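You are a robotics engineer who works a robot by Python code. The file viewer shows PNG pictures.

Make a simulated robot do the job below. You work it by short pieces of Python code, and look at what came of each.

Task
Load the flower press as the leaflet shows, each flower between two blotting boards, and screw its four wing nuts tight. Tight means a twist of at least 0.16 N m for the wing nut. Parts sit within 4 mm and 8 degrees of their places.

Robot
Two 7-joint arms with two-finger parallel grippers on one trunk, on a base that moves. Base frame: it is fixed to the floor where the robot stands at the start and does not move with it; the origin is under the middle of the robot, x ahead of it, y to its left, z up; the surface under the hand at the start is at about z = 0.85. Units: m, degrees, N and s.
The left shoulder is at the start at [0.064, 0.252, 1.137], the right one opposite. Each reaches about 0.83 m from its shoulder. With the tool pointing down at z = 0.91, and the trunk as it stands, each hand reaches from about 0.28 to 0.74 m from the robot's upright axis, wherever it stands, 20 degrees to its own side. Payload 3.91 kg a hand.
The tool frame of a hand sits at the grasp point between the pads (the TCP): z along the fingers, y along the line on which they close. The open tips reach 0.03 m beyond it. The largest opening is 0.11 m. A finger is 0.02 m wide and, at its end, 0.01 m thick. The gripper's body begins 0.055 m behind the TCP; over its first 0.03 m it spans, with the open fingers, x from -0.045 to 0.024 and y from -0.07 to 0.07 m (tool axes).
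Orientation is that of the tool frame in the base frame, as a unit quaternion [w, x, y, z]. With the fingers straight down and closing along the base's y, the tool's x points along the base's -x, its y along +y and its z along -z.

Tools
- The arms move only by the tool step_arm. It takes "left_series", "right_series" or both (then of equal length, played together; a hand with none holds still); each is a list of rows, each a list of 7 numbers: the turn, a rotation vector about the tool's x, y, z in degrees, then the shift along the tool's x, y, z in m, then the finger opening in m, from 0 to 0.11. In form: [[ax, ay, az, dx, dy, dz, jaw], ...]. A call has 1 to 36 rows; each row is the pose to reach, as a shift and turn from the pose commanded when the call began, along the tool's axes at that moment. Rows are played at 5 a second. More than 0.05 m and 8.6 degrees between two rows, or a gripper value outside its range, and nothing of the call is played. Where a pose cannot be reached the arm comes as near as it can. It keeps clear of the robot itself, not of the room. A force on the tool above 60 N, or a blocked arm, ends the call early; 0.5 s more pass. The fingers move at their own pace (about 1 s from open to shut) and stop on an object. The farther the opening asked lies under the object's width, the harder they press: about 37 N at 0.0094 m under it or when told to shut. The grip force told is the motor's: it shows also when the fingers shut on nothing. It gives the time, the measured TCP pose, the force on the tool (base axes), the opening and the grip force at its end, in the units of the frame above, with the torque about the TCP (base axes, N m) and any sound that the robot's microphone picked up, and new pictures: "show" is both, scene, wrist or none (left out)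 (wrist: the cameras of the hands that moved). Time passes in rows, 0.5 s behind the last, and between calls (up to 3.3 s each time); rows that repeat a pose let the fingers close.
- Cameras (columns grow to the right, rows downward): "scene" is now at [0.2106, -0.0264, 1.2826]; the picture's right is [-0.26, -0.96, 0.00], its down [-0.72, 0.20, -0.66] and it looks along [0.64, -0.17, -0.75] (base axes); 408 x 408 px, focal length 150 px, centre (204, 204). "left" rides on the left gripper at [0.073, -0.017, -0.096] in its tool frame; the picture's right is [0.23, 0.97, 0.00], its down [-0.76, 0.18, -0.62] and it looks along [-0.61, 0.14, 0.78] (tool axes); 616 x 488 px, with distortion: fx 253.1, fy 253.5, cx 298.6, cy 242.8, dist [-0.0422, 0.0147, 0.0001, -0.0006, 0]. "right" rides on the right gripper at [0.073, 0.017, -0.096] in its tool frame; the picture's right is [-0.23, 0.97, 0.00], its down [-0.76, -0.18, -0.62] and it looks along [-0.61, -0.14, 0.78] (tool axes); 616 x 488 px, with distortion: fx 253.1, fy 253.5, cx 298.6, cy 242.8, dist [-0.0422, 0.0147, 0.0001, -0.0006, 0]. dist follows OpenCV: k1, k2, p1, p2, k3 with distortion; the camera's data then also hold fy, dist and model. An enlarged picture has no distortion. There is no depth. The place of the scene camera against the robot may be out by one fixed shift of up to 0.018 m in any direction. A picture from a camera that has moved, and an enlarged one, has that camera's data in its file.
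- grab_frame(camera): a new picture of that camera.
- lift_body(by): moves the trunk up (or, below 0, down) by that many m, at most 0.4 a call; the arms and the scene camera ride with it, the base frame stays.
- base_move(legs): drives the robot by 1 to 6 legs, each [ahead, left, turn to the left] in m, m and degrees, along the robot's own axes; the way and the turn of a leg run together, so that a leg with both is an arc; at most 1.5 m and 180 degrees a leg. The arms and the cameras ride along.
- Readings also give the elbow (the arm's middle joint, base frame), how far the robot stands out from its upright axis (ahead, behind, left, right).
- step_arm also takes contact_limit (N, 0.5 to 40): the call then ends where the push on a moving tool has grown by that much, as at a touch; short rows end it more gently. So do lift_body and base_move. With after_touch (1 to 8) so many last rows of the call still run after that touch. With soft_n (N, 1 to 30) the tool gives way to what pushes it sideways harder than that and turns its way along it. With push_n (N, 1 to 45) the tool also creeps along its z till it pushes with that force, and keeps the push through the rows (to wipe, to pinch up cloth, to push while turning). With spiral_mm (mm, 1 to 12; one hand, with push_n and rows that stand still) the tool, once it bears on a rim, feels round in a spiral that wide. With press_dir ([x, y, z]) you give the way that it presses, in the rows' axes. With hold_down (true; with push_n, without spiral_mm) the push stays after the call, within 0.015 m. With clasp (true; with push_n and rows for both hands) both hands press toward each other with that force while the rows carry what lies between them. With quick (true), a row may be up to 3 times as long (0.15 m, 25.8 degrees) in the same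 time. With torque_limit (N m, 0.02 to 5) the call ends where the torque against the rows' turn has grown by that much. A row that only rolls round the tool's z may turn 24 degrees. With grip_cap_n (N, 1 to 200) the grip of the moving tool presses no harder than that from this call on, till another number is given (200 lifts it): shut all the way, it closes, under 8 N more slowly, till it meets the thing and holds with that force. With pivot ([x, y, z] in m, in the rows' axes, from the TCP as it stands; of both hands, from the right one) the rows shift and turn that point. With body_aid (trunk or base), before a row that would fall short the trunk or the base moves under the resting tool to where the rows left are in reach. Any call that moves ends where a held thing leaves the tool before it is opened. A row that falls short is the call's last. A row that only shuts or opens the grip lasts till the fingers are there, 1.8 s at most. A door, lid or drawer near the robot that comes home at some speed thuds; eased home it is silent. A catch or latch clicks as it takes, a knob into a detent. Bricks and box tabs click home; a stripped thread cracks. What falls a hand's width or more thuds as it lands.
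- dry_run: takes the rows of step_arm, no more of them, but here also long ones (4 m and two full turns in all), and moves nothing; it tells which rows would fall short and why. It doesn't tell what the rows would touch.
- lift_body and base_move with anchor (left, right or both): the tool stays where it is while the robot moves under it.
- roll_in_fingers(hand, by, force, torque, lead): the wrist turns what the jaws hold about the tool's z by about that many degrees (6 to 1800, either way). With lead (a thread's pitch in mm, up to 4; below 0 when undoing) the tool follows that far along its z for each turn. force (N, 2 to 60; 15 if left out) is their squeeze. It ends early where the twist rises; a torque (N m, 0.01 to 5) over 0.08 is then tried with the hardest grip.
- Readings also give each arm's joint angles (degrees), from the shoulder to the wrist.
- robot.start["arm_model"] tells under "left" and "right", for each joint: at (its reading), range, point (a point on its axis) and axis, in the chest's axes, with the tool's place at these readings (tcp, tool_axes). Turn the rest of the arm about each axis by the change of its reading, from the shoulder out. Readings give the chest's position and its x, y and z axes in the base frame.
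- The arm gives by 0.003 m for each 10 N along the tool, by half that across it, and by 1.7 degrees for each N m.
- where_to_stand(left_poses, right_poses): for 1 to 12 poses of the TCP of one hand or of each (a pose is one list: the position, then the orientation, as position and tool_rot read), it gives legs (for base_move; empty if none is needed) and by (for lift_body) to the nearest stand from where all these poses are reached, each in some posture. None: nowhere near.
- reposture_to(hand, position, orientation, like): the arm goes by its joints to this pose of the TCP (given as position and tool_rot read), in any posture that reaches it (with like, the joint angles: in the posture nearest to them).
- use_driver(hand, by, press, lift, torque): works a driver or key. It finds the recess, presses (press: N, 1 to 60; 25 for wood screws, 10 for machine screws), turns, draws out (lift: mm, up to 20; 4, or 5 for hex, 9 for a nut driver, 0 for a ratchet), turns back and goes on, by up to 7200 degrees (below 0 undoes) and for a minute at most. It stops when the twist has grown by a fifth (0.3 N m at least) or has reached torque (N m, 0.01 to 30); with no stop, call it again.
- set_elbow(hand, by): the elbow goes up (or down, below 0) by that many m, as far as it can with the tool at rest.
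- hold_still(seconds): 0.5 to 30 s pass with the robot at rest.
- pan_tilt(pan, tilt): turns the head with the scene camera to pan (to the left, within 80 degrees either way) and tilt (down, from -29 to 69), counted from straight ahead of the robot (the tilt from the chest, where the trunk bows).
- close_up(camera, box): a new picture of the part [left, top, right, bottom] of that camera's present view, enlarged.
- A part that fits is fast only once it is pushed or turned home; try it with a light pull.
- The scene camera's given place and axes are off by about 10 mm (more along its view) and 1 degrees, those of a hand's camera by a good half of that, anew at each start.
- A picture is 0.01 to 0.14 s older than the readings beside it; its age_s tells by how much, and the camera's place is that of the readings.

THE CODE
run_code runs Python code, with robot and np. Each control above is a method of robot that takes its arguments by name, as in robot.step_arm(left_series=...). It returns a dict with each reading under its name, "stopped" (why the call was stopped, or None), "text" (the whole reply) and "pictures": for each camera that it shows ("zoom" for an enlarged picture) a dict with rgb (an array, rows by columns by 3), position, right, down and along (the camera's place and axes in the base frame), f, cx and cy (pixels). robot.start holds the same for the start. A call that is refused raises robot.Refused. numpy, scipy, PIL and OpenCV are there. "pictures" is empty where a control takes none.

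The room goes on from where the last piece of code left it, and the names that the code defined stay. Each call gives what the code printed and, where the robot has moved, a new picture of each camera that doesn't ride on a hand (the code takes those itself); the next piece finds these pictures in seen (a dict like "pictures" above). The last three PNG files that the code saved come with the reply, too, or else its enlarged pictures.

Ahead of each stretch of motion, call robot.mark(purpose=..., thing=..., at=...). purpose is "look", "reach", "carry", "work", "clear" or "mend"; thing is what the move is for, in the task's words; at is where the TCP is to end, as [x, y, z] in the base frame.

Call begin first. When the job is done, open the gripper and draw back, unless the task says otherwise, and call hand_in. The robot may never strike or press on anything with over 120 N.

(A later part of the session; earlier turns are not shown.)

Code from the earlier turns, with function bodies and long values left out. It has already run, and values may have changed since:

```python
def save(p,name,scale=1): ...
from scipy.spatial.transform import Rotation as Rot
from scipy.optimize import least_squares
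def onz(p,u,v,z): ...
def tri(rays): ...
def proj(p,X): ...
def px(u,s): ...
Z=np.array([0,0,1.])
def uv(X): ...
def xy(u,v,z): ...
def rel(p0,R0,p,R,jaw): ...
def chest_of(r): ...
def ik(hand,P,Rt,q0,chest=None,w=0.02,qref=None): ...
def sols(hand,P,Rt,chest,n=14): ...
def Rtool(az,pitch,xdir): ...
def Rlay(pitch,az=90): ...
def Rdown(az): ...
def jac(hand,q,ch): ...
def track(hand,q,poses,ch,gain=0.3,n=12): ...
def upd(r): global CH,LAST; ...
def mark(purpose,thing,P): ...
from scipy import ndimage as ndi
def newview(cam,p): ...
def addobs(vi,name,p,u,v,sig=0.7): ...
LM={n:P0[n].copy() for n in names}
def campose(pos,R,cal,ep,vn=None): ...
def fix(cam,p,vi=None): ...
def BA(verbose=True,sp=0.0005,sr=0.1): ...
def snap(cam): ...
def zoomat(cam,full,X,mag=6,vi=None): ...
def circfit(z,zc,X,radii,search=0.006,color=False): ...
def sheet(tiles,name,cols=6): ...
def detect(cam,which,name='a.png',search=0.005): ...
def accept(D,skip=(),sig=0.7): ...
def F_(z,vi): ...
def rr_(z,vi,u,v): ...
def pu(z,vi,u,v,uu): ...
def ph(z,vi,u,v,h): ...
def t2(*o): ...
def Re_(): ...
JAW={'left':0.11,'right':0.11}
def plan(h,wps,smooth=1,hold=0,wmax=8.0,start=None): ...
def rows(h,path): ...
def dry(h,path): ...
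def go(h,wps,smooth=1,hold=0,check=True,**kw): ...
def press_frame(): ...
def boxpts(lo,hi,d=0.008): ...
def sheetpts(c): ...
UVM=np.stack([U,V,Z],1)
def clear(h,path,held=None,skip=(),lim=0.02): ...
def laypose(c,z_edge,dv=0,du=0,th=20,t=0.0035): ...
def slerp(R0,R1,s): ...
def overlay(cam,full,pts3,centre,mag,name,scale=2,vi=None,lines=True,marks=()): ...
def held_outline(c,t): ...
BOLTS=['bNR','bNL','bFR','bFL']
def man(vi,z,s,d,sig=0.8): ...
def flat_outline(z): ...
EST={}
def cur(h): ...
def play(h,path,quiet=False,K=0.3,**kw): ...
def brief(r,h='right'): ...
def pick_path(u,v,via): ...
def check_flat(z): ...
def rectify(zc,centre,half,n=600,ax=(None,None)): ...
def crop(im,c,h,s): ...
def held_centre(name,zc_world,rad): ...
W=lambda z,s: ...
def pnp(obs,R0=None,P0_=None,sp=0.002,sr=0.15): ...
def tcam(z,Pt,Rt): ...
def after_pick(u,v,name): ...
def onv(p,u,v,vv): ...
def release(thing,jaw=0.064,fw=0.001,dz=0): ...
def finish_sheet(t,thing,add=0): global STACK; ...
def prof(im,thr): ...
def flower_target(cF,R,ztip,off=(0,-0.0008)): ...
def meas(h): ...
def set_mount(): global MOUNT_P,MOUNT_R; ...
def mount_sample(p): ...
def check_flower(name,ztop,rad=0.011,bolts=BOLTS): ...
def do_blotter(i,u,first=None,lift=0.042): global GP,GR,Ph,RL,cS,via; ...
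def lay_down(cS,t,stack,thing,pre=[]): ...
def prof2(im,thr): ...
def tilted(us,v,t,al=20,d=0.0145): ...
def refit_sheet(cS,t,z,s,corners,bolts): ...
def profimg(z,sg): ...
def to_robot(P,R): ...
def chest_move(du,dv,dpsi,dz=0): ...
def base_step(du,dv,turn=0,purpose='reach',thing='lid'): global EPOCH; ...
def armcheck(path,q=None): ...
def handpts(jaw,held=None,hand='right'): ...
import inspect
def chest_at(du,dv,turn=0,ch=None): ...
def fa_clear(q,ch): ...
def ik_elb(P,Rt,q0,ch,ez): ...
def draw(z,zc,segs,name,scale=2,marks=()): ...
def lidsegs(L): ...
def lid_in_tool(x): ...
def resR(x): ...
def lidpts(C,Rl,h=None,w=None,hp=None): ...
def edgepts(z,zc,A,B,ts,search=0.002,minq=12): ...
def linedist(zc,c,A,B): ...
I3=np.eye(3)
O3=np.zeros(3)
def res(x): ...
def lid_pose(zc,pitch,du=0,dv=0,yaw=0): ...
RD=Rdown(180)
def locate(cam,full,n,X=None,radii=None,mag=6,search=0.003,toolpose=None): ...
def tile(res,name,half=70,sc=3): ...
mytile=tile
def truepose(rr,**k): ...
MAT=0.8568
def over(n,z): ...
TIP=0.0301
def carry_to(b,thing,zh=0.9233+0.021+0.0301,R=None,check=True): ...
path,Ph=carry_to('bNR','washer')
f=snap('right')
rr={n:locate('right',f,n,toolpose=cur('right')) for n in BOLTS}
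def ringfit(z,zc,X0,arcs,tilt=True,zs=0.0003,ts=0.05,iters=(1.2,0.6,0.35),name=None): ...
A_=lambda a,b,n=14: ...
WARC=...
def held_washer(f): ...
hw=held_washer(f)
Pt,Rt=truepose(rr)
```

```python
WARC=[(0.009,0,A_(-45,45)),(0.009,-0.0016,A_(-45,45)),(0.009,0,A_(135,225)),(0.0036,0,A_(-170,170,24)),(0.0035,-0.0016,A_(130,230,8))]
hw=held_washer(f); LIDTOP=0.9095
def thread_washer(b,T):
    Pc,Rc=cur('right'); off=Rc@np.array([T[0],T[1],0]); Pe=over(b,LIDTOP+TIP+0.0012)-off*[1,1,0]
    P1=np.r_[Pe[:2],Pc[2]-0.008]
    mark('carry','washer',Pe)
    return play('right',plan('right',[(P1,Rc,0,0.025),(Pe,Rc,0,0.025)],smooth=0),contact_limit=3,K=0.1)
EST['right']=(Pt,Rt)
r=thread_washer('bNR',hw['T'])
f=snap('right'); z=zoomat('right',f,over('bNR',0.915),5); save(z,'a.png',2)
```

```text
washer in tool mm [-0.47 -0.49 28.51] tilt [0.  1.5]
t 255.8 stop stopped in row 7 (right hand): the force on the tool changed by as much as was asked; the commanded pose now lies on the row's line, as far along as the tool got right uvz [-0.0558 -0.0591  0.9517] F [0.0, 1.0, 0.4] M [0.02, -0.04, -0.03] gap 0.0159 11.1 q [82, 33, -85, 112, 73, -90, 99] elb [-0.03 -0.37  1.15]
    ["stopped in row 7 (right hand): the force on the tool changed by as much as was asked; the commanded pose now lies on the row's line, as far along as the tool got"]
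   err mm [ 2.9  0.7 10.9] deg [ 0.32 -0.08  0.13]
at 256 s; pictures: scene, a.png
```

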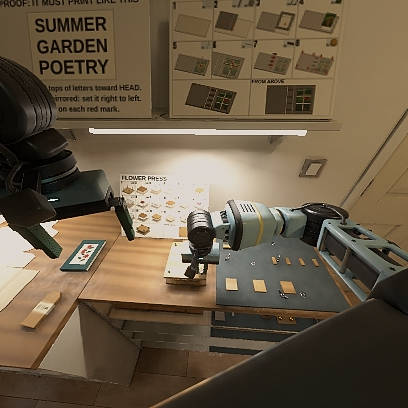

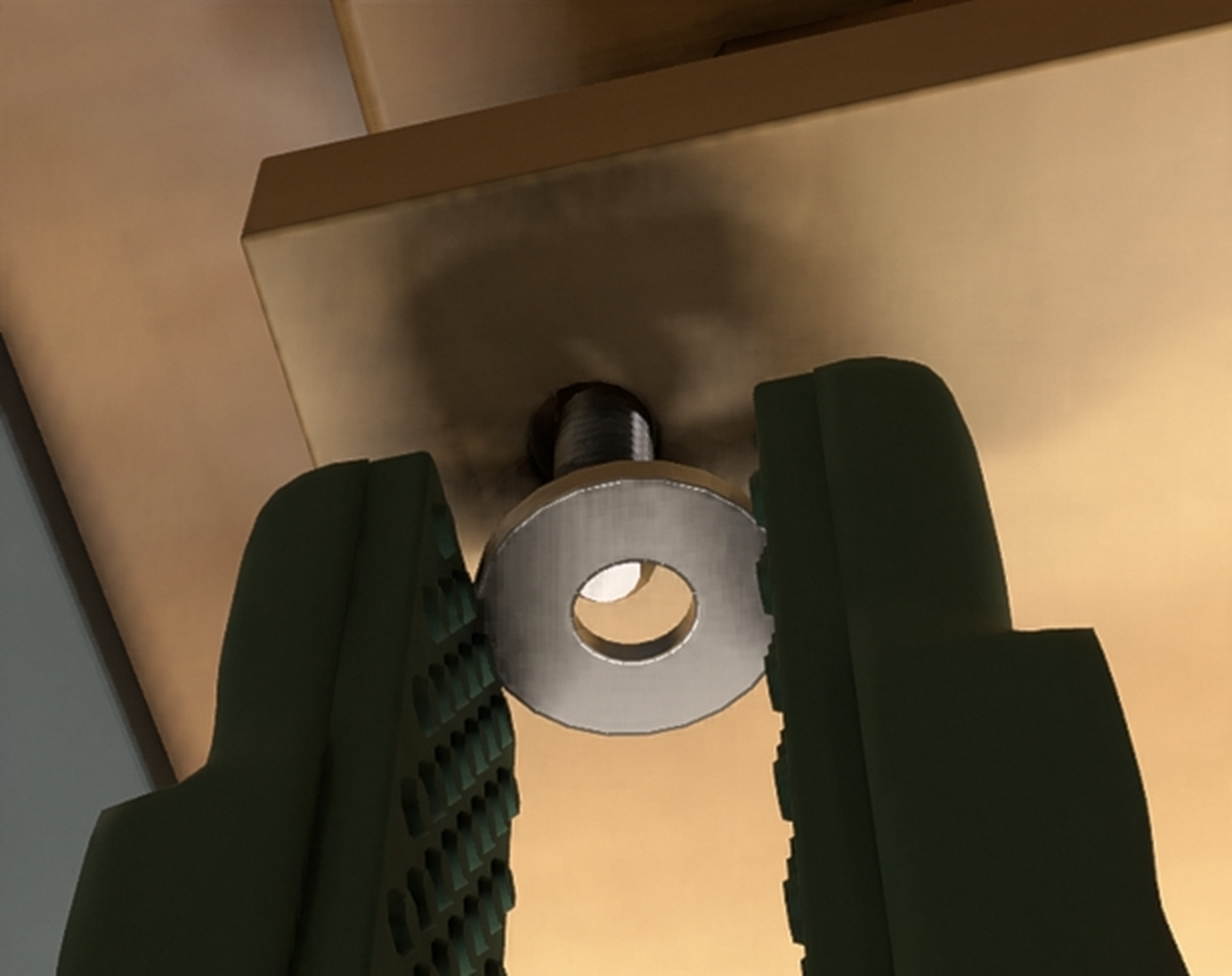

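```python
hw=held_washer(f)
rr={n:locate('right',f,n,toolpose=cur('right'),search=0.004) for n in ['bNL','bFL','wB','n1']}
mytile({**rr,'held':hw},'b.png',150,1)
Pt,Rt=truepose(rr); print(uv(Pt),uv(meas('right')[0]))
for n,d in rr.items():
    zc=tcam(d['z'],Pt,Rt); print(n,np.round((onz(zc,*d['c'],LM[n][2])-LM[n])@UVM*1000,2))
print('washer-bolt',np.round((Pt+Rt@hw['T']-LM['bNR'])@UVM*1000,2))
z=hw['z']; draw(z,tcam(z,Pt,Rt),[],'a.png',marks=[LM['bNR']+0.0019*np.array([np.cos(a),np.sin(a),0]) for a in np.linspace(0,6.28,16)])
print(r['text'])
```

```text
washer in tool mm [-0.96 -0.64 28.5 ] tilt [1.5 6.1]
pnp shift mm [-0.54  0.01  0.13] deg [-0.21  0.55 -0.07] res mm 1.78
[-0.0564 -0.0591  0.9518] [-0.0558 -0.0591  0.9517]
bNL [-0.48 -1.75  0.  ]
bFL [1.37 0.59 0.  ]
wB [ 0.08 -0.11  0.  ]
n1 [-0.5   0.33  0.  ]
washer-bolt [ 2.58  0.65 -0.09]
time: 255.8
left_position: [0.3746, 0.2186, 1.2287]
left_tool_rot: [0.001, -0.09, 0.996, 0.0]
left_contact_force: [-0.4, 0.3, 0.8]
left_moment: [-0.03, 0.01, -0.02]
left_finger_gap: 0.1098
left_finger_force: 0.0
left_joint angles: [105.6, 25.4, -62.7, 111.9, -74.5, 115.3, -89.0]
left_elbow: [0.3003, 0.4823, 1.2803]
right_position: [0.4488, 0.0194, 0.9517]
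right_tool_rot: [0.001, 0.093, 0.996, 0.003]
right_contact_force: [0.0, 1.0, 0.4]
right_moment: [0.02, -0.04, -0.03]
right_finger_gap: 0.0159
right_finger_force: 11.1
right_joint angles: [81.6, 32.9, -84.8, 111.8, 72.6, -90.5, 98.9]
right_elbow: [0.4115, -0.2868, 1.1475]
right joints allow a turn about the tool's z of: [80.0, -270.0]
trunk travel left (down, up): [-0.497, 0.017]
robot x, y, heading: [0.0414, 0.0669, 10.1]
stands out: [0.437, 0.28, 0.442, 0.471]
chest position: [0.042, 0.0609, 1.2482]
chest axes: [[0.9651, 0.1737, -0.1959], [-0.1771, 0.9842, 0.0], [0.1928, 0.0347, 0.9806]]
head pan, tilt: [-18.0, 38.1]
stopped in row 7 (right hand): the force on the tool changed by as much as was asked; the commanded pose now lies on the row's line, as far along as the tool got
at 256 s; pictures: b.png, a.png
```

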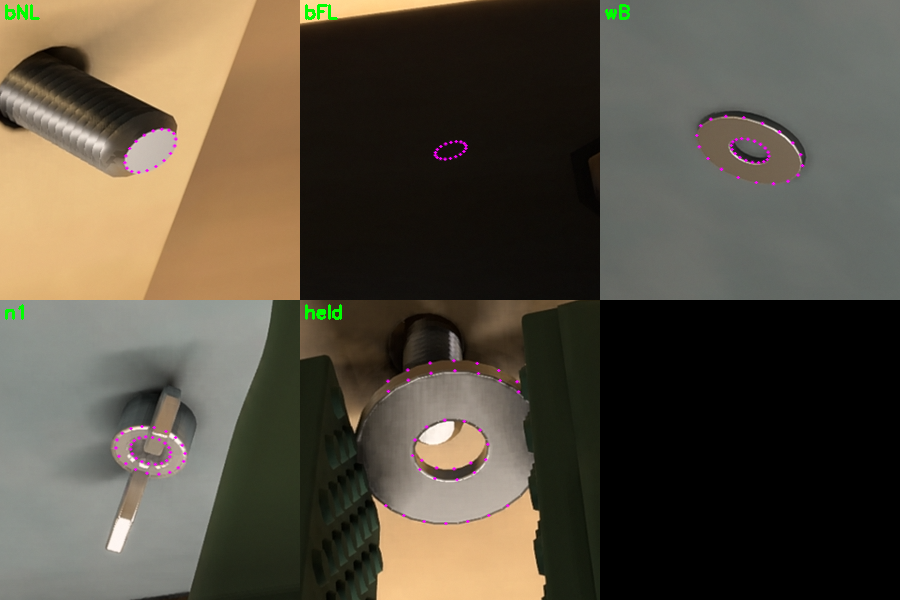

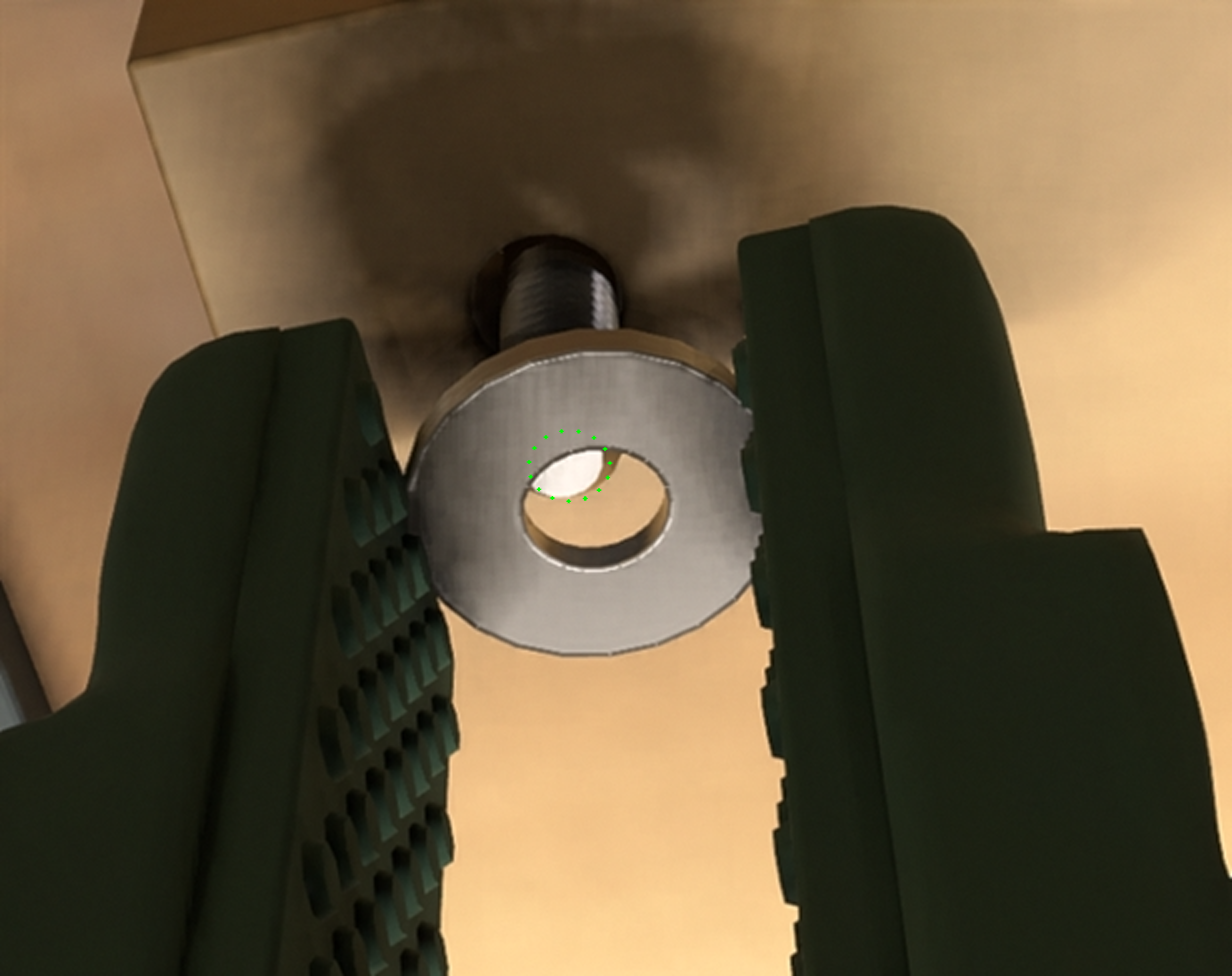

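```python
rr.pop('bFL')
z=hw['z']; rr['bNR']=dict(z=z,c=np.array([px(565,2),px(462,2)]))
Pt,Rt=truepose(rr); print(uv(Pt),uv(meas('right')[0]))
for n,d in rr.items():
    zc=tcam(d['z'],Pt,Rt); print(n,np.round((onz(zc,*d['c'],LM[n][2])-LM[n])@UVM*1000,2))
for zs_ in (0.0003,0.003):
    T,tl,pts=ringfit(z,tcam(z,O3,I3),np.array([0,0,0.0275]),WARC,zs=zs_,ts=0.3); print(np.round(T*1000,2),np.round(tl,1),'washer-bolt',np.round((Pt+Rt@T-LM['bNR'])@UVM*1000,2))
s=snap('scene'); zs=zoomat('scene',s,LM['bNR'],12); draw(zs,fix('scene',zs),[],'a.png',marks=[LM['bNR'],Pt+Rt@T])
```

```text
pnp shift mm [-1.39  0.11  1.22] deg [ 0.12  0.14 -0.13] res mm 0.22
[-0.0572 -0.059   0.9529] [-0.0558 -0.0591  0.9517]
bNL [ 0.01 -0.04  0.  ]
wB [ 0.02 -0.06  0.  ]
n1 [0.24 0.09 0.  ]
bNR [-0.26  0.01  0.  ]
[-0.38 -0.56 27.57] [0.8 6.4] washer-bolt [1.36 0.99 1.93]
[-2.48 -0.98 31.15] [1.1 2.2] washer-bolt [ 3.45  0.6  -1.66]
at 256 s; pictures: a.png
```

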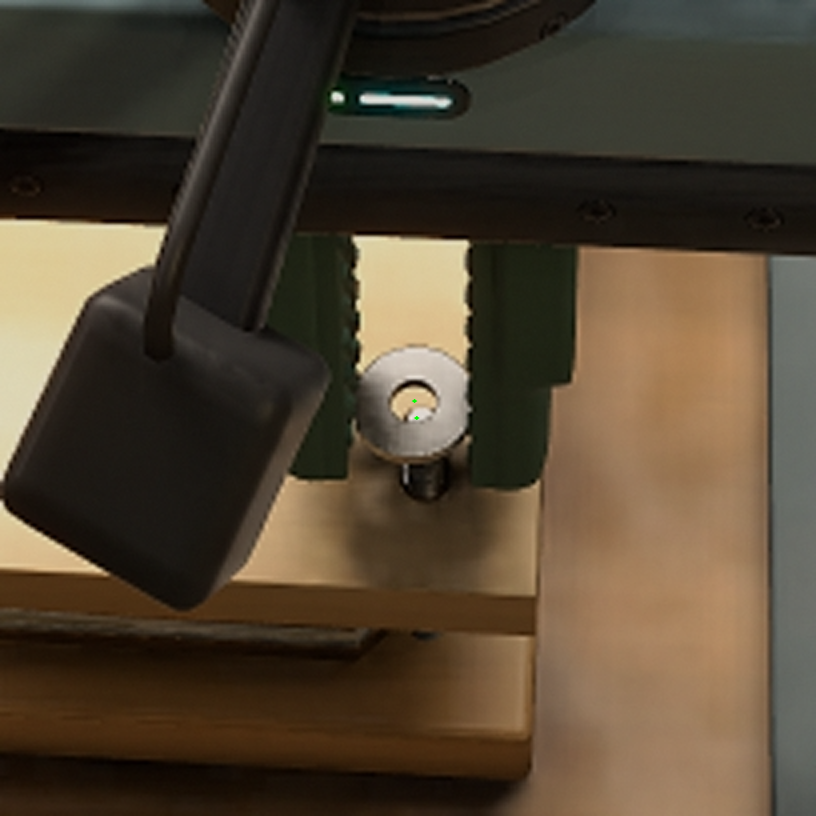

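```python
EST['right']=(Pt,Rt); Tw=np.array([-0.00038,-0.00056,0.02757])
e=(Pt+Rt@Tw-LM['bNR'])*[1,1,0]; P2=Pt-e+0.0003*Z
mark('mend','washer',P2)
r=play('right',[(Pt+0.0006*Z-e*0.5,Rt,0),(P2,Rt,0)],K=0)
```

```text
t 256.5 stop None right uvz [-0.0613 -0.0615  0.9541] F [-0.5, -0.3, 0.5] M [-0.03, -0.02, -0.01] gap 0.0159 11.2 q [82, 33, -85, 112, 72, -90, 99] elb [-0.04 -0.37  1.15]
   err mm [-2.7 -1.5  0.9] deg [-0.12 -0.14  0.13]
at 257 s; pictures: scene
```

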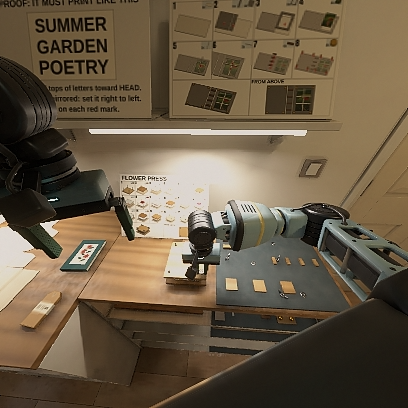

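```python
f=snap('right'); z=zoomat('right',f,LM['bNR'],6)
rr={n:locate('right',f,n,toolpose=cur('right'),search=0.004) for n in ['bNL','wB','n1']}
d=locate('right',f,'bNR',toolpose=cur('right'),search=0.002); rr['bNR']=d
Pt,Rt=truepose(rr); print(uv(Pt),uv(meas('right')[0]))
T,tl,pts=ringfit(z,tcam(z,O3,I3),np.array([0,0,0.0275]),WARC,ts=0.3); print(np.round(T*1000,2),np.round(tl,1),'washer-bolt',np.round((Pt+Rt@T-LM['bNR'])@UVM*1000,2))
draw(z,tcam(z,Pt,Rt),[],'a.png',marks=[LM['bNR']+0.0019*np.array([np.cos(a),np.sin(a),0]) for a in np.linspace(0,6.28,16)]+[Pt+Rt@T])
```

```text
pnp shift mm [-0.3  -0.52  0.05] deg [-0.03  0.07 -0.02] res mm 0.17
[-0.0589 -0.0605  0.9533] [-0.0613 -0.0615  0.9541]
[-0.44 -0.46 27.6 ] [2.3 6.4] washer-bolt [-0.27 -0.44  2.24]
at 257 s; pictures: a.png
```

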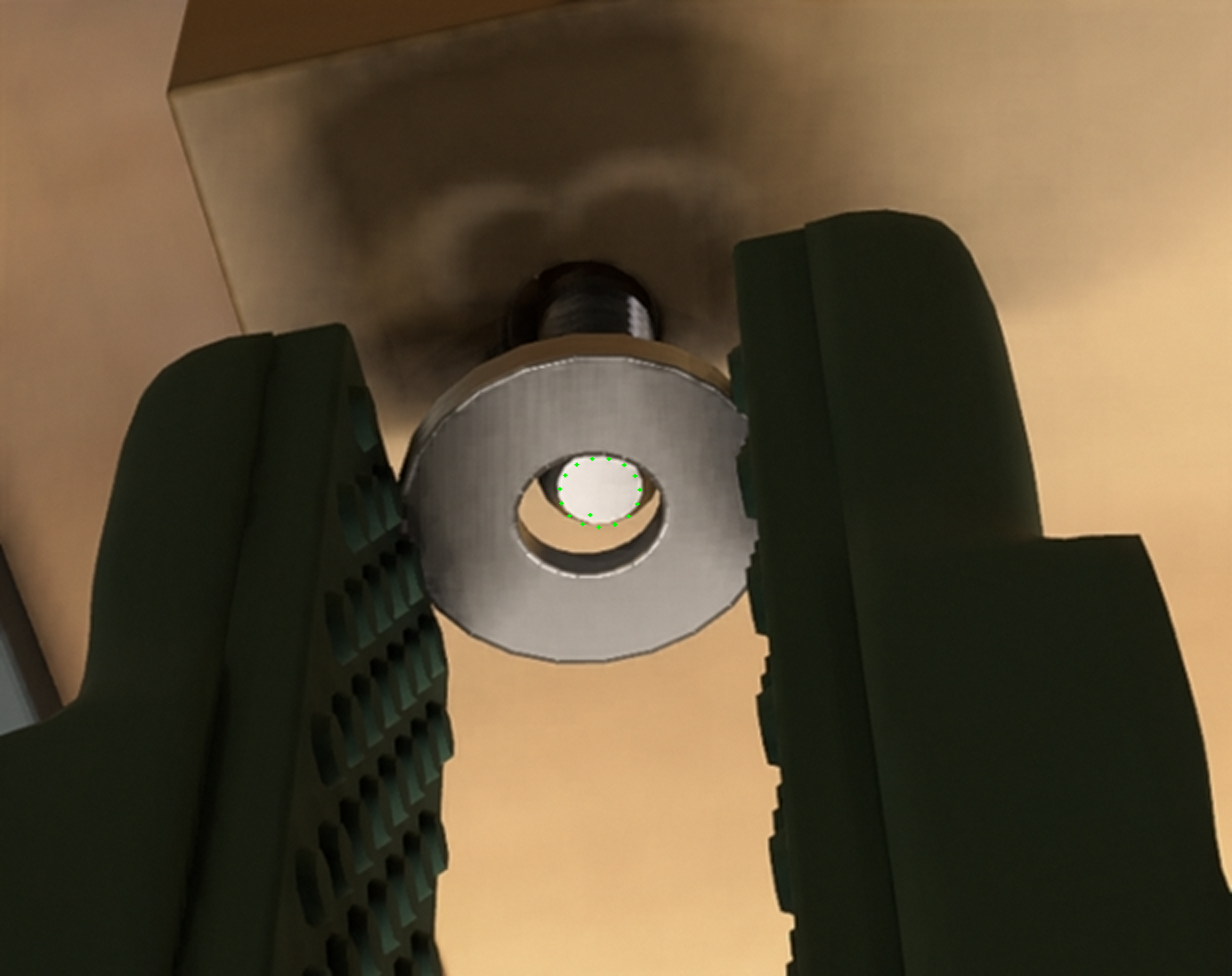

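```python
EST['right']=(Pt,Rt); e=(Pt+Rt@T-LM['bNR'])*[1,1,0]; P1=Pt-e*0.9; Pe=np.r_[P1[:2],LIDTOP+TIP+0.001]
mark('carry','washer',Pe)
r=play('right',[(P1,Rt,0)]+plan('right',[(Pe,Rt,0,0.015)],smooth=0,start=(P1,Rt)),contact_limit=3,K=0)
f=snap('right'); z=zoomat('right',f,over('bNR',0.915),5); save(z,'a.png',2)
```

```text
t 258.0 stop None right uvz [-0.0592 -0.0607  0.9404] F [-0.1, 0.5, 0.1] M [-0.01, -0.01, 0.0] gap 0.0159 11.2 q [80, 33, -86, 112, 71, -90, 99] elb [-0.04 -0.37  1.14]
   err mm [-0.6 -0.6 -0.2] deg [-0.1  -0.09  0.16]
at 258 s; pictures: scene, a.png
```

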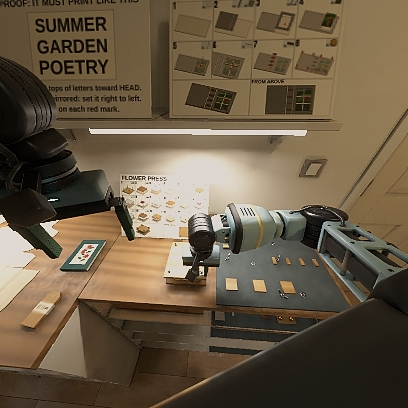

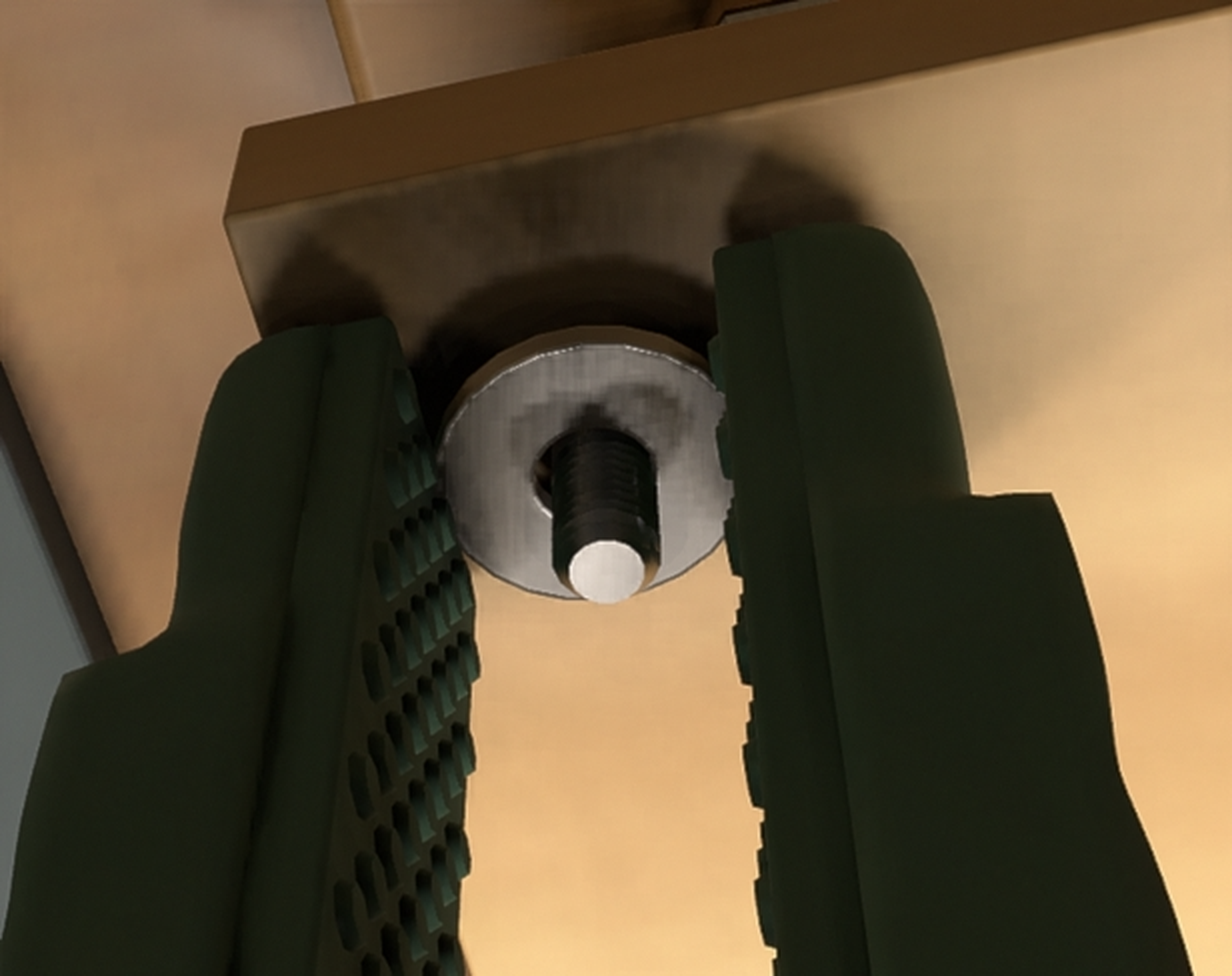

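```python
def to_washer(n,R=None,zup=0.972):
    R=RD if R is None else R
    Pc,Rc=cur('right'); Pa=over(n,MAT+TIP+0.008); d=Pa-Pc; d[2]=0; L_=np.linalg.norm(d); e=d/L_
    j0=JAW['right']; JAW['right']=0.028
    out=plan('right',[(Pc+0.018*Z,Rc,0.028,0.07),(np.r_[(Pc+0.025*e)[:2],zup],slerp(Rc,R,0.1),0.028,0.13),(np.r_[(Pa-0.04*e)[:2],0.955],R,0.028,0.2),(over(n,0.92),R,0.028,0.15),(Pa,R,0.028,0.07)],smooth=1)
    JAW['right']=j0
    return [(Pc,Rc,0.028)],out
rel_,path=to_washer('wB')
clear('right',path[1:],skip=('bNR',)); print(dry('right',rel_+path))
mark('clear','washer',cur('right')[0]+0.018*Z); r=play('right',rel_,K=0)
mark('reach','washer',over('wB',MAT+TIP)); r=play('right',path,K=0.1)
s=snap('scene'); zs=zoomat('scene',s,xy(0,0,0.91),6); save(zs,'a.png',2)
```

```text
clearance mm: {'fing-mat': (7.9, 10), 'fing-plid': (8.3, 0), 'fing-table': (13.9, 10), 'fing-stack': (19.5, 0)} rows 11
every row is in reach
t 258.6 stop None right uvz [-0.0592 -0.0608  0.9404] F [0.3, 0.1, 0.4] M [0.0, 0.02, 0.01] gap 0.0282 0.1 q [80, 33, -86, 112, 71, -90, 99] elb [-0.04 -0.37  1.14]
   err mm [-0.5 -0.7 -0.2] deg [-0.1  -0.09  0.16]
t 261.3 stop None right uvz [ 0.0225 -0.2703  0.8964] F [-0.2, -1.0, 0.1] M [-0.03, 0.01, -0.01] gap 0.0282 0.1 q [75, 64, -86, 111, 72, -76, 69] elb [-0.11 -0.54  1.18]
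   err mm [-0.  -1.8  1.5] deg [-0.22 -0.14  0.21]
at 261 s; pictures: scene, a.png
```

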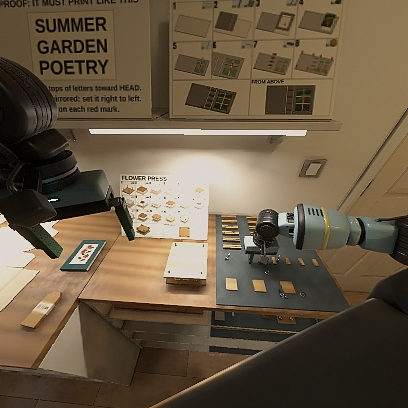

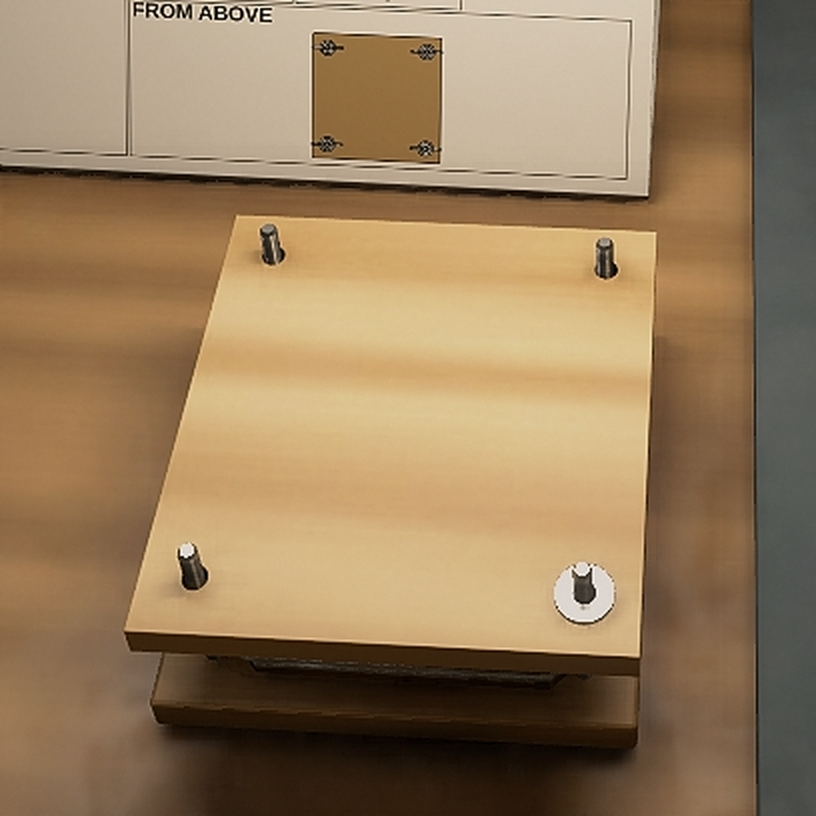

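```python
def visible(X,jaw=None,margin=0.004):
    Pc,Rc=cur('right'); T=Rc.T@(X-Pc); jaw=JAW['right'] if jaw is None else jaw
    for t in np.linspace(0.05,0.98,120):
        p=MOUNT_P+(T-MOUNT_P)*t
        if -0.045-margin<p[0]<0.024+margin and abs(p[1])<0.058+margin and -0.115<p[2]<-0.055+margin: return False
        if abs(p[0])<0.01+margin and jaw/2-margin*0.3<abs(p[1])<jaw/2+0.015+margin and -0.055<p[2]<0.03: return False
    return True
def look(names,name='b.png',jaw=None,search=0.003,extra=None):
    f=snap('right'); rr={}
    for n in names:
        if visible(LM[n],jaw):
            d=locate('right',f,n,toolpose=cur('right'),search=search)
            if d and 20<d['c'][0]<596 and 20<d['c'][1]<468: rr[n]=d
    Pt,Rt=truepose(rr); print('true',np.round(uv(Pt),4),'meas',np.round(uv(meas('right')[0]),4),end=' | ')
    for n,d in rr.items():
        zc=tcam(d['z'],Pt,Rt); print(n,np.round((onz(zc,*d['c'],LM[n][2])-LM[n])@UVM*1000,2)[:2],round(d['q'],1),end='; ')
    print(); mytile(rr,name,120,1)
    return f,Pt,Rt,rr
f,Pt,Rt,rr=look(['wB','wC','wD','n1','n2','n3','n4'])
```

```text
pnp shift mm [ 0.42 -1.71  1.07] deg [ 0.01 -0.01  0.2 ] res mm 2.2
true [ 0.0229 -0.2704  0.8961] meas [ 0.0225 -0.2703  0.8964] | wB [2.79 1.02] 1.3; n1 [-0.13 -0.11] 2.6; n3 [-0.35  0.01] 2.1;
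at 261 s; pictures: b.png
```

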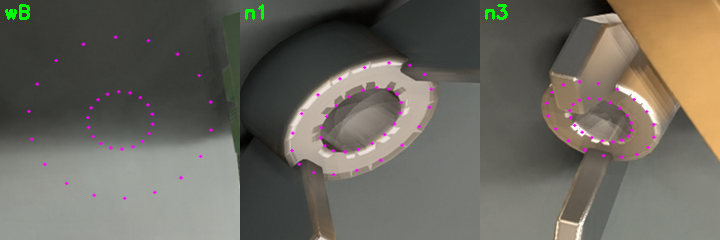

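```python
f=snap('right'); save(f,'a.png',1.5)
s=snap('scene'); z=zoomat('scene',s,xy(-0.0,-0.27,0.86),3); save(z,'c.png',2)
z=zoomat('right',f,LM['wB'],4); save(z,'b.png',2)
```

```text
at 261 s; pictures: a.png, c.png, b.png
```

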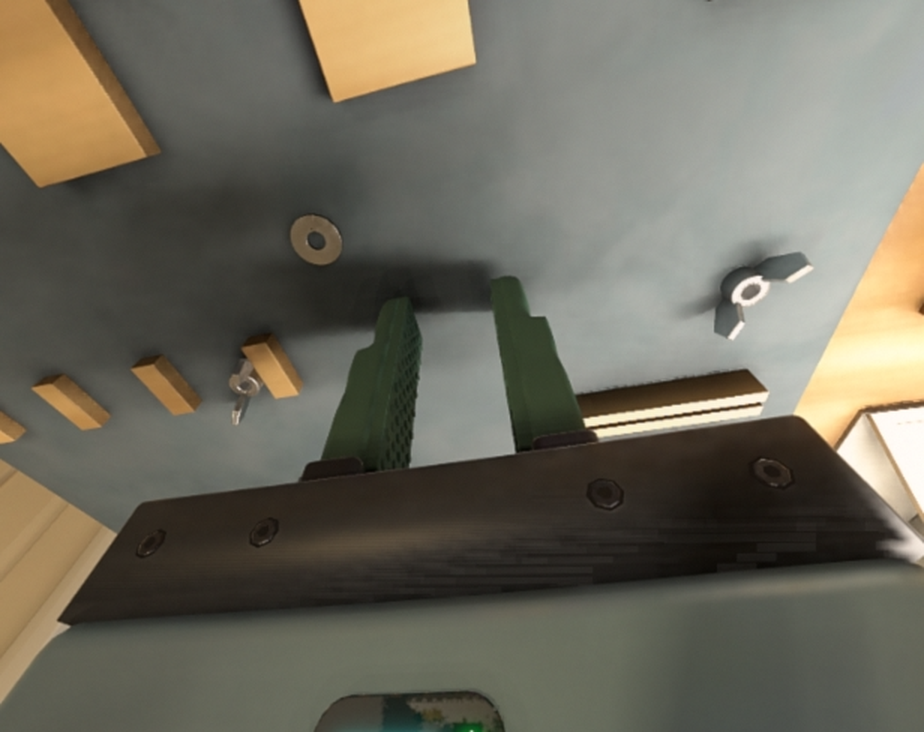

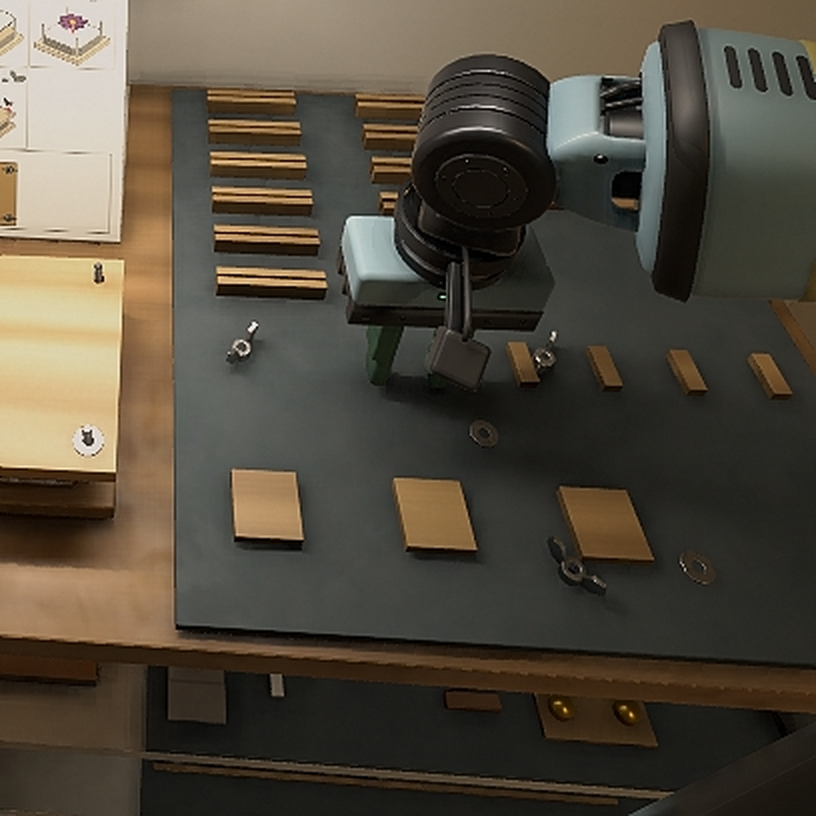

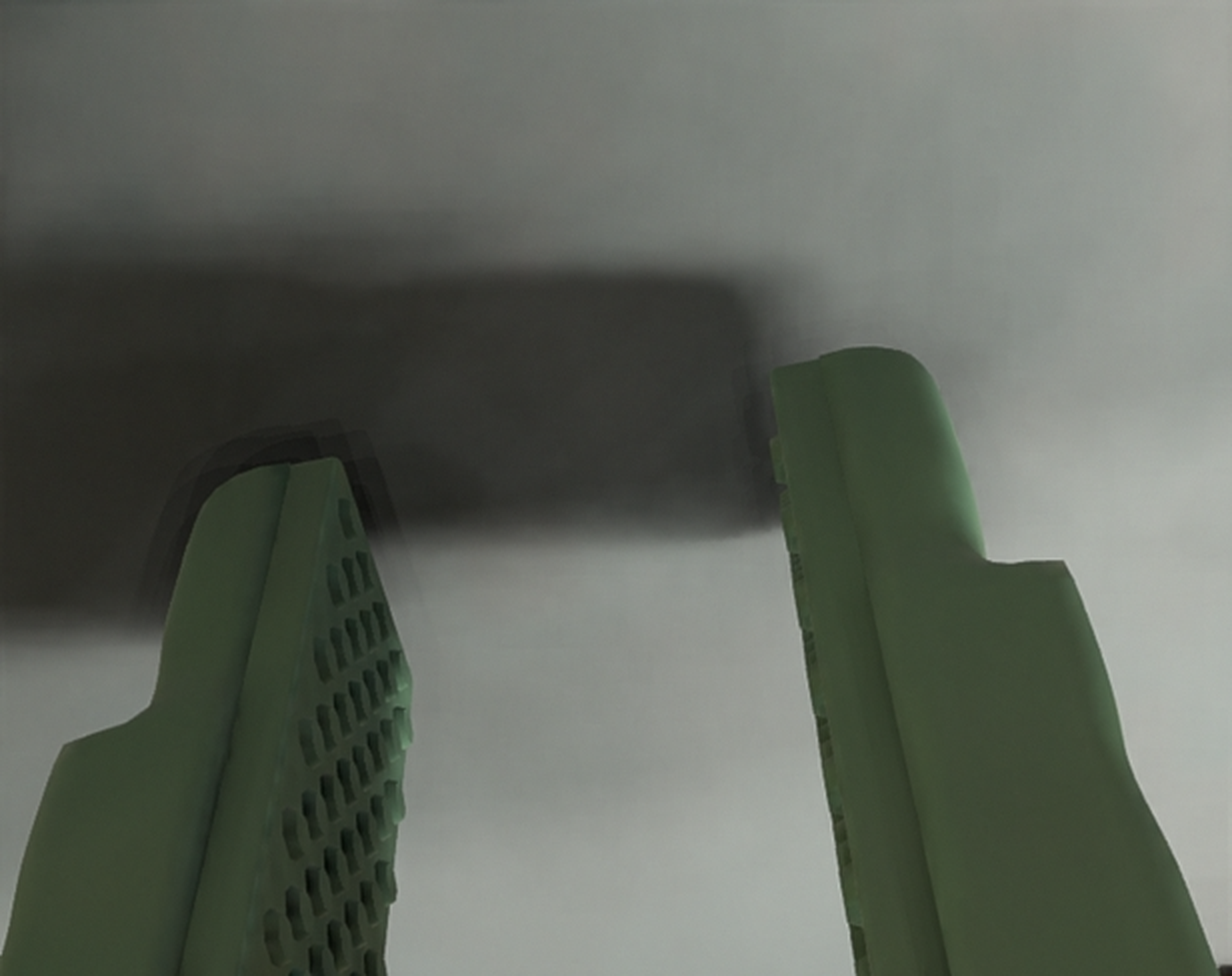

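```python
print([l for l in r['text'].split('\n') if not any(k in l for k in ('left_','chest','trunk'))])
rr.pop('wB'); Pt,Rt=truepose(rr); EST['right']=(Pt,Rt)
X=onz(fix('scene',z if False else s),*proj(fix('scene',s),LM['wB'])[0],0.8584)
fr=tcam(f,Pt,Rt); X=onz(fr,px(316,1.5),px(240,1.5),0.8584); print(uv(X))
d=locate('right',f,'wB',X=X,toolpose=(Pt,Rt),search=0.005); d2=locate('scene',s,'wB',X=d['X']); print(uv(d['X']),uv(d2['X']))
LM['wB']=d['X']
rs={n:locate('scene',s,n) for n in ['wD','n1','n3','n4','bNL','bNR','bFR']}
for n,d_ in rs.items(): print('S',n,np.round((d_['X']-LM[n])@UVM*1000,2),round(d_['q'],1))
mytile({'wB':d2,**rs},'a.png',40,4); mytile({'wB':d},'b.png',150,2)
```

```text
['time: 261.3', 'right_position: [0.4858, -0.2028, 0.8964]', 'right_tool_rot: [0.001, 0.093, 0.996, -0.002]', 'right_contact_force: [-0.2, -1.0, 0.1]', 'right_moment: [-0.03, 0.01, -0.01]', 'right_finger_gap: 0.0282', 'right_finger_force: 0.1', 'right_joint angles: [74.6, 64.5, -85.8, 111.2, 71.9, -75.9, 69.4]', 'right_elbow: [0.3079, -0.439, 1.175]', "right joints allow a turn about the tool's z of: [100.0, -240.0]", 'robot x, y, heading: [0.0414, 0.0669, 10.1]', 'stands out: [0.44, 0.28, 0.442, 0.609]', 'head pan, tilt: [-18.0, 38.1]']
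pnp shift mm [ 0.61 -1.34  1.1 ] deg [-0.09 -0.01  0.12] res mm 0.11
[-0.0122 -0.3132  0.8584]
[-0.0118 -0.3133  0.8584] [-0.013  -0.3163  0.8584]
S wD [0.69 0.16 0.  ] 2.4
S n1 [ 0.44 -0.24  0.  ] 1.7
S n3 [0.2  0.61 0.  ] 1.4
S n4 [0.5  0.47 0.  ] 1.5
S bNL [-0.13 -1.04  0.  ] 2.4
S bNR [ 0.03 -0.58  0.  ] 2.0
S bFR [-0.42 -1.63  0.  ] 1.3
at 261 s; pictures: a.png, b.png
```

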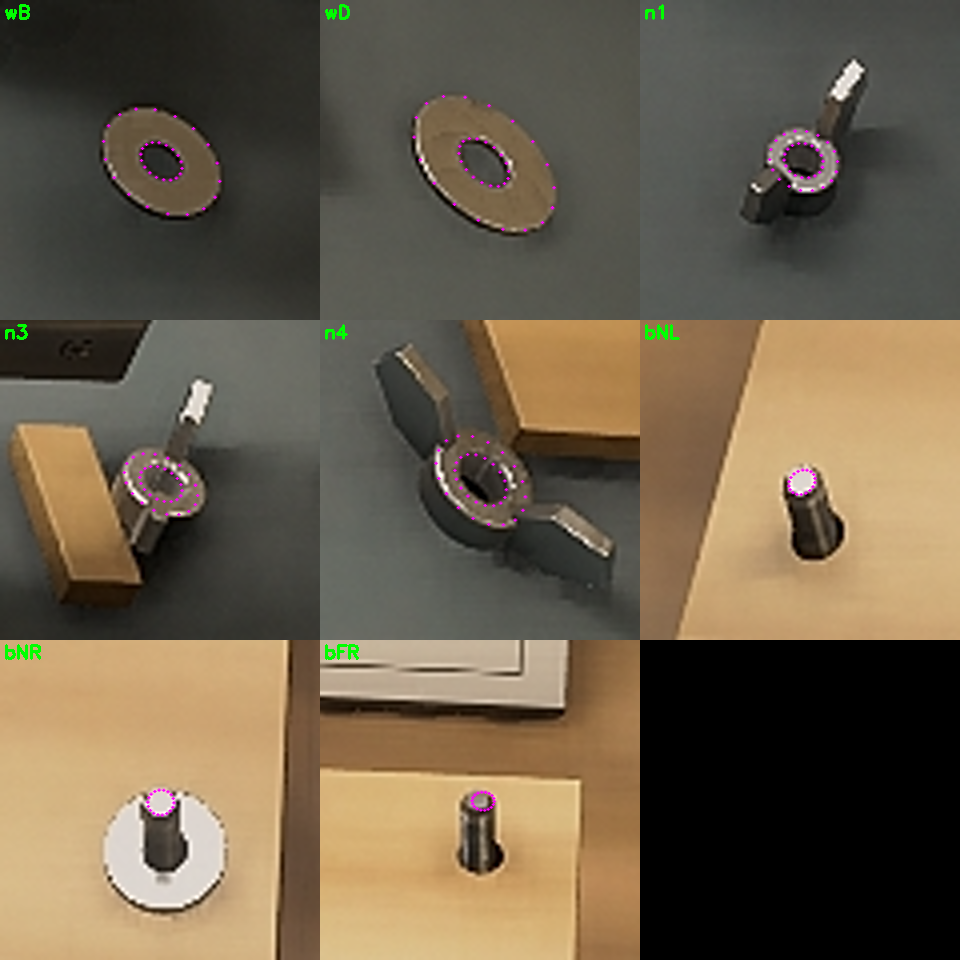

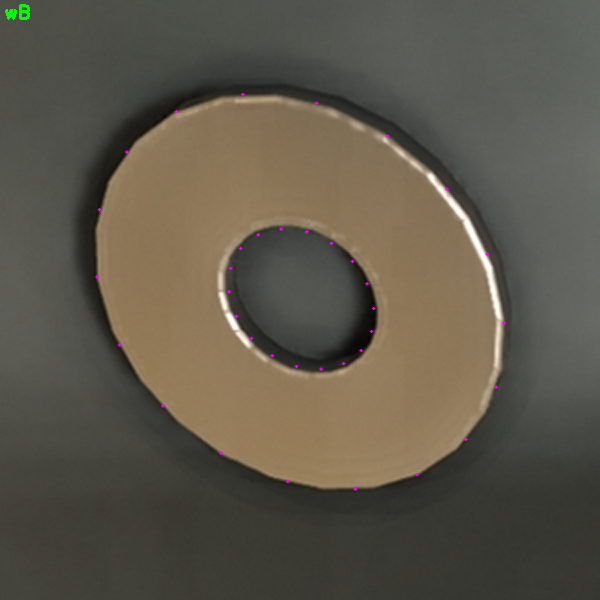

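```python
for i in range(2):
    f=snap('right'); s=snap('scene')
    d=locate('right',f,'wB',toolpose=(Pt,Rt),search=0.006); d2=locate('scene',s,'wB',search=0.006); d3=locate('right',f,'wB',search=0.006); print(uv(d['X']),uv(d3['X']),uv(d2['X']),d['c'],d['z']['cx'],d['z']['cy'],d['z'].get('age_s'))
mytile({'wB':d},'b.png',200,2); mytile({'wB':d2},'a.png',60,6)
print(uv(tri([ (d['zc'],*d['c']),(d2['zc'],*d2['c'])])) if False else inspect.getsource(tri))
```

```text
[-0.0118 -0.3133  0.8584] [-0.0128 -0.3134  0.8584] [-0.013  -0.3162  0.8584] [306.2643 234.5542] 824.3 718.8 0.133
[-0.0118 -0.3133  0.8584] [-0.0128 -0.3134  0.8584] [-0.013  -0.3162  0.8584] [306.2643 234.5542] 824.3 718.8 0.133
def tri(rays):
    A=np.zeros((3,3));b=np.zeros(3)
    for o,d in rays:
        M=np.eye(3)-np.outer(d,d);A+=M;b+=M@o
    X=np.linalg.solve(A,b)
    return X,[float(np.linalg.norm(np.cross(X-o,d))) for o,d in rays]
at 261 s; pictures: b.png, a.png
```

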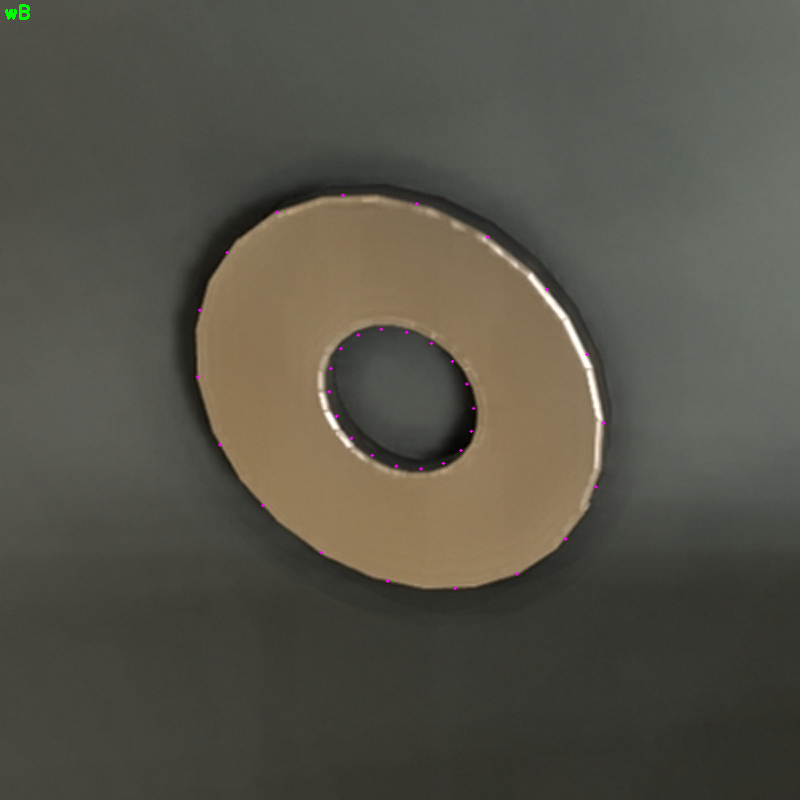

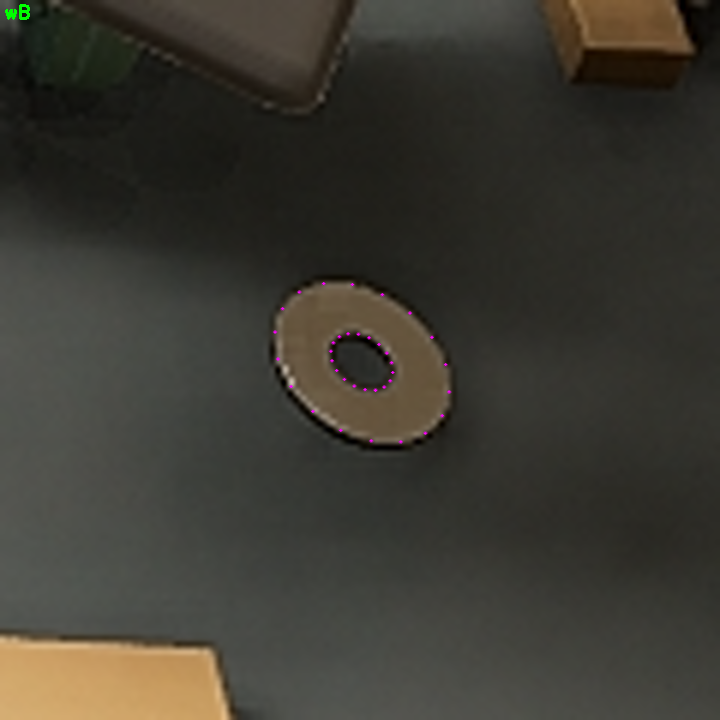

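```python
print('scene age',s.get('age_s'),d2['z'].get('age_s'))
r=upd(robot.hold_still(seconds=0.5)); brief(r)
f=snap('right'); s=snap('scene'); save(f,'c.png',1.5)
d=locate('right',f,'wB',toolpose=(Pt,Rt),search=0.012,mag=4); d2=locate('scene',s,'wB',search=0.02); print(uv(d['X']),uv(d2['X']),f.get('age_s'),s.get('age_s'))
mytile({'wB':d},'b.png',200,2); mytile({'wB':d2},'a.png',60,6)
```

```text
scene age 0.118 0.118
t 261.8 stop None right uvz [ 0.0224 -0.2701  0.8966] F [-0.1, -0.2, 0.3] M [-0.02, -0.01, 0.02] gap 0.0282 0.0 q [75, 64, -86, 111, 72, -76, 70] elb [-0.11 -0.54  1.18]
[-0.0203 -0.3219  0.8584] [-0.0217 -0.3276  0.8584] 0.11 0.128
at 262 s; pictures: scene, c.png, b.png, a.png
```

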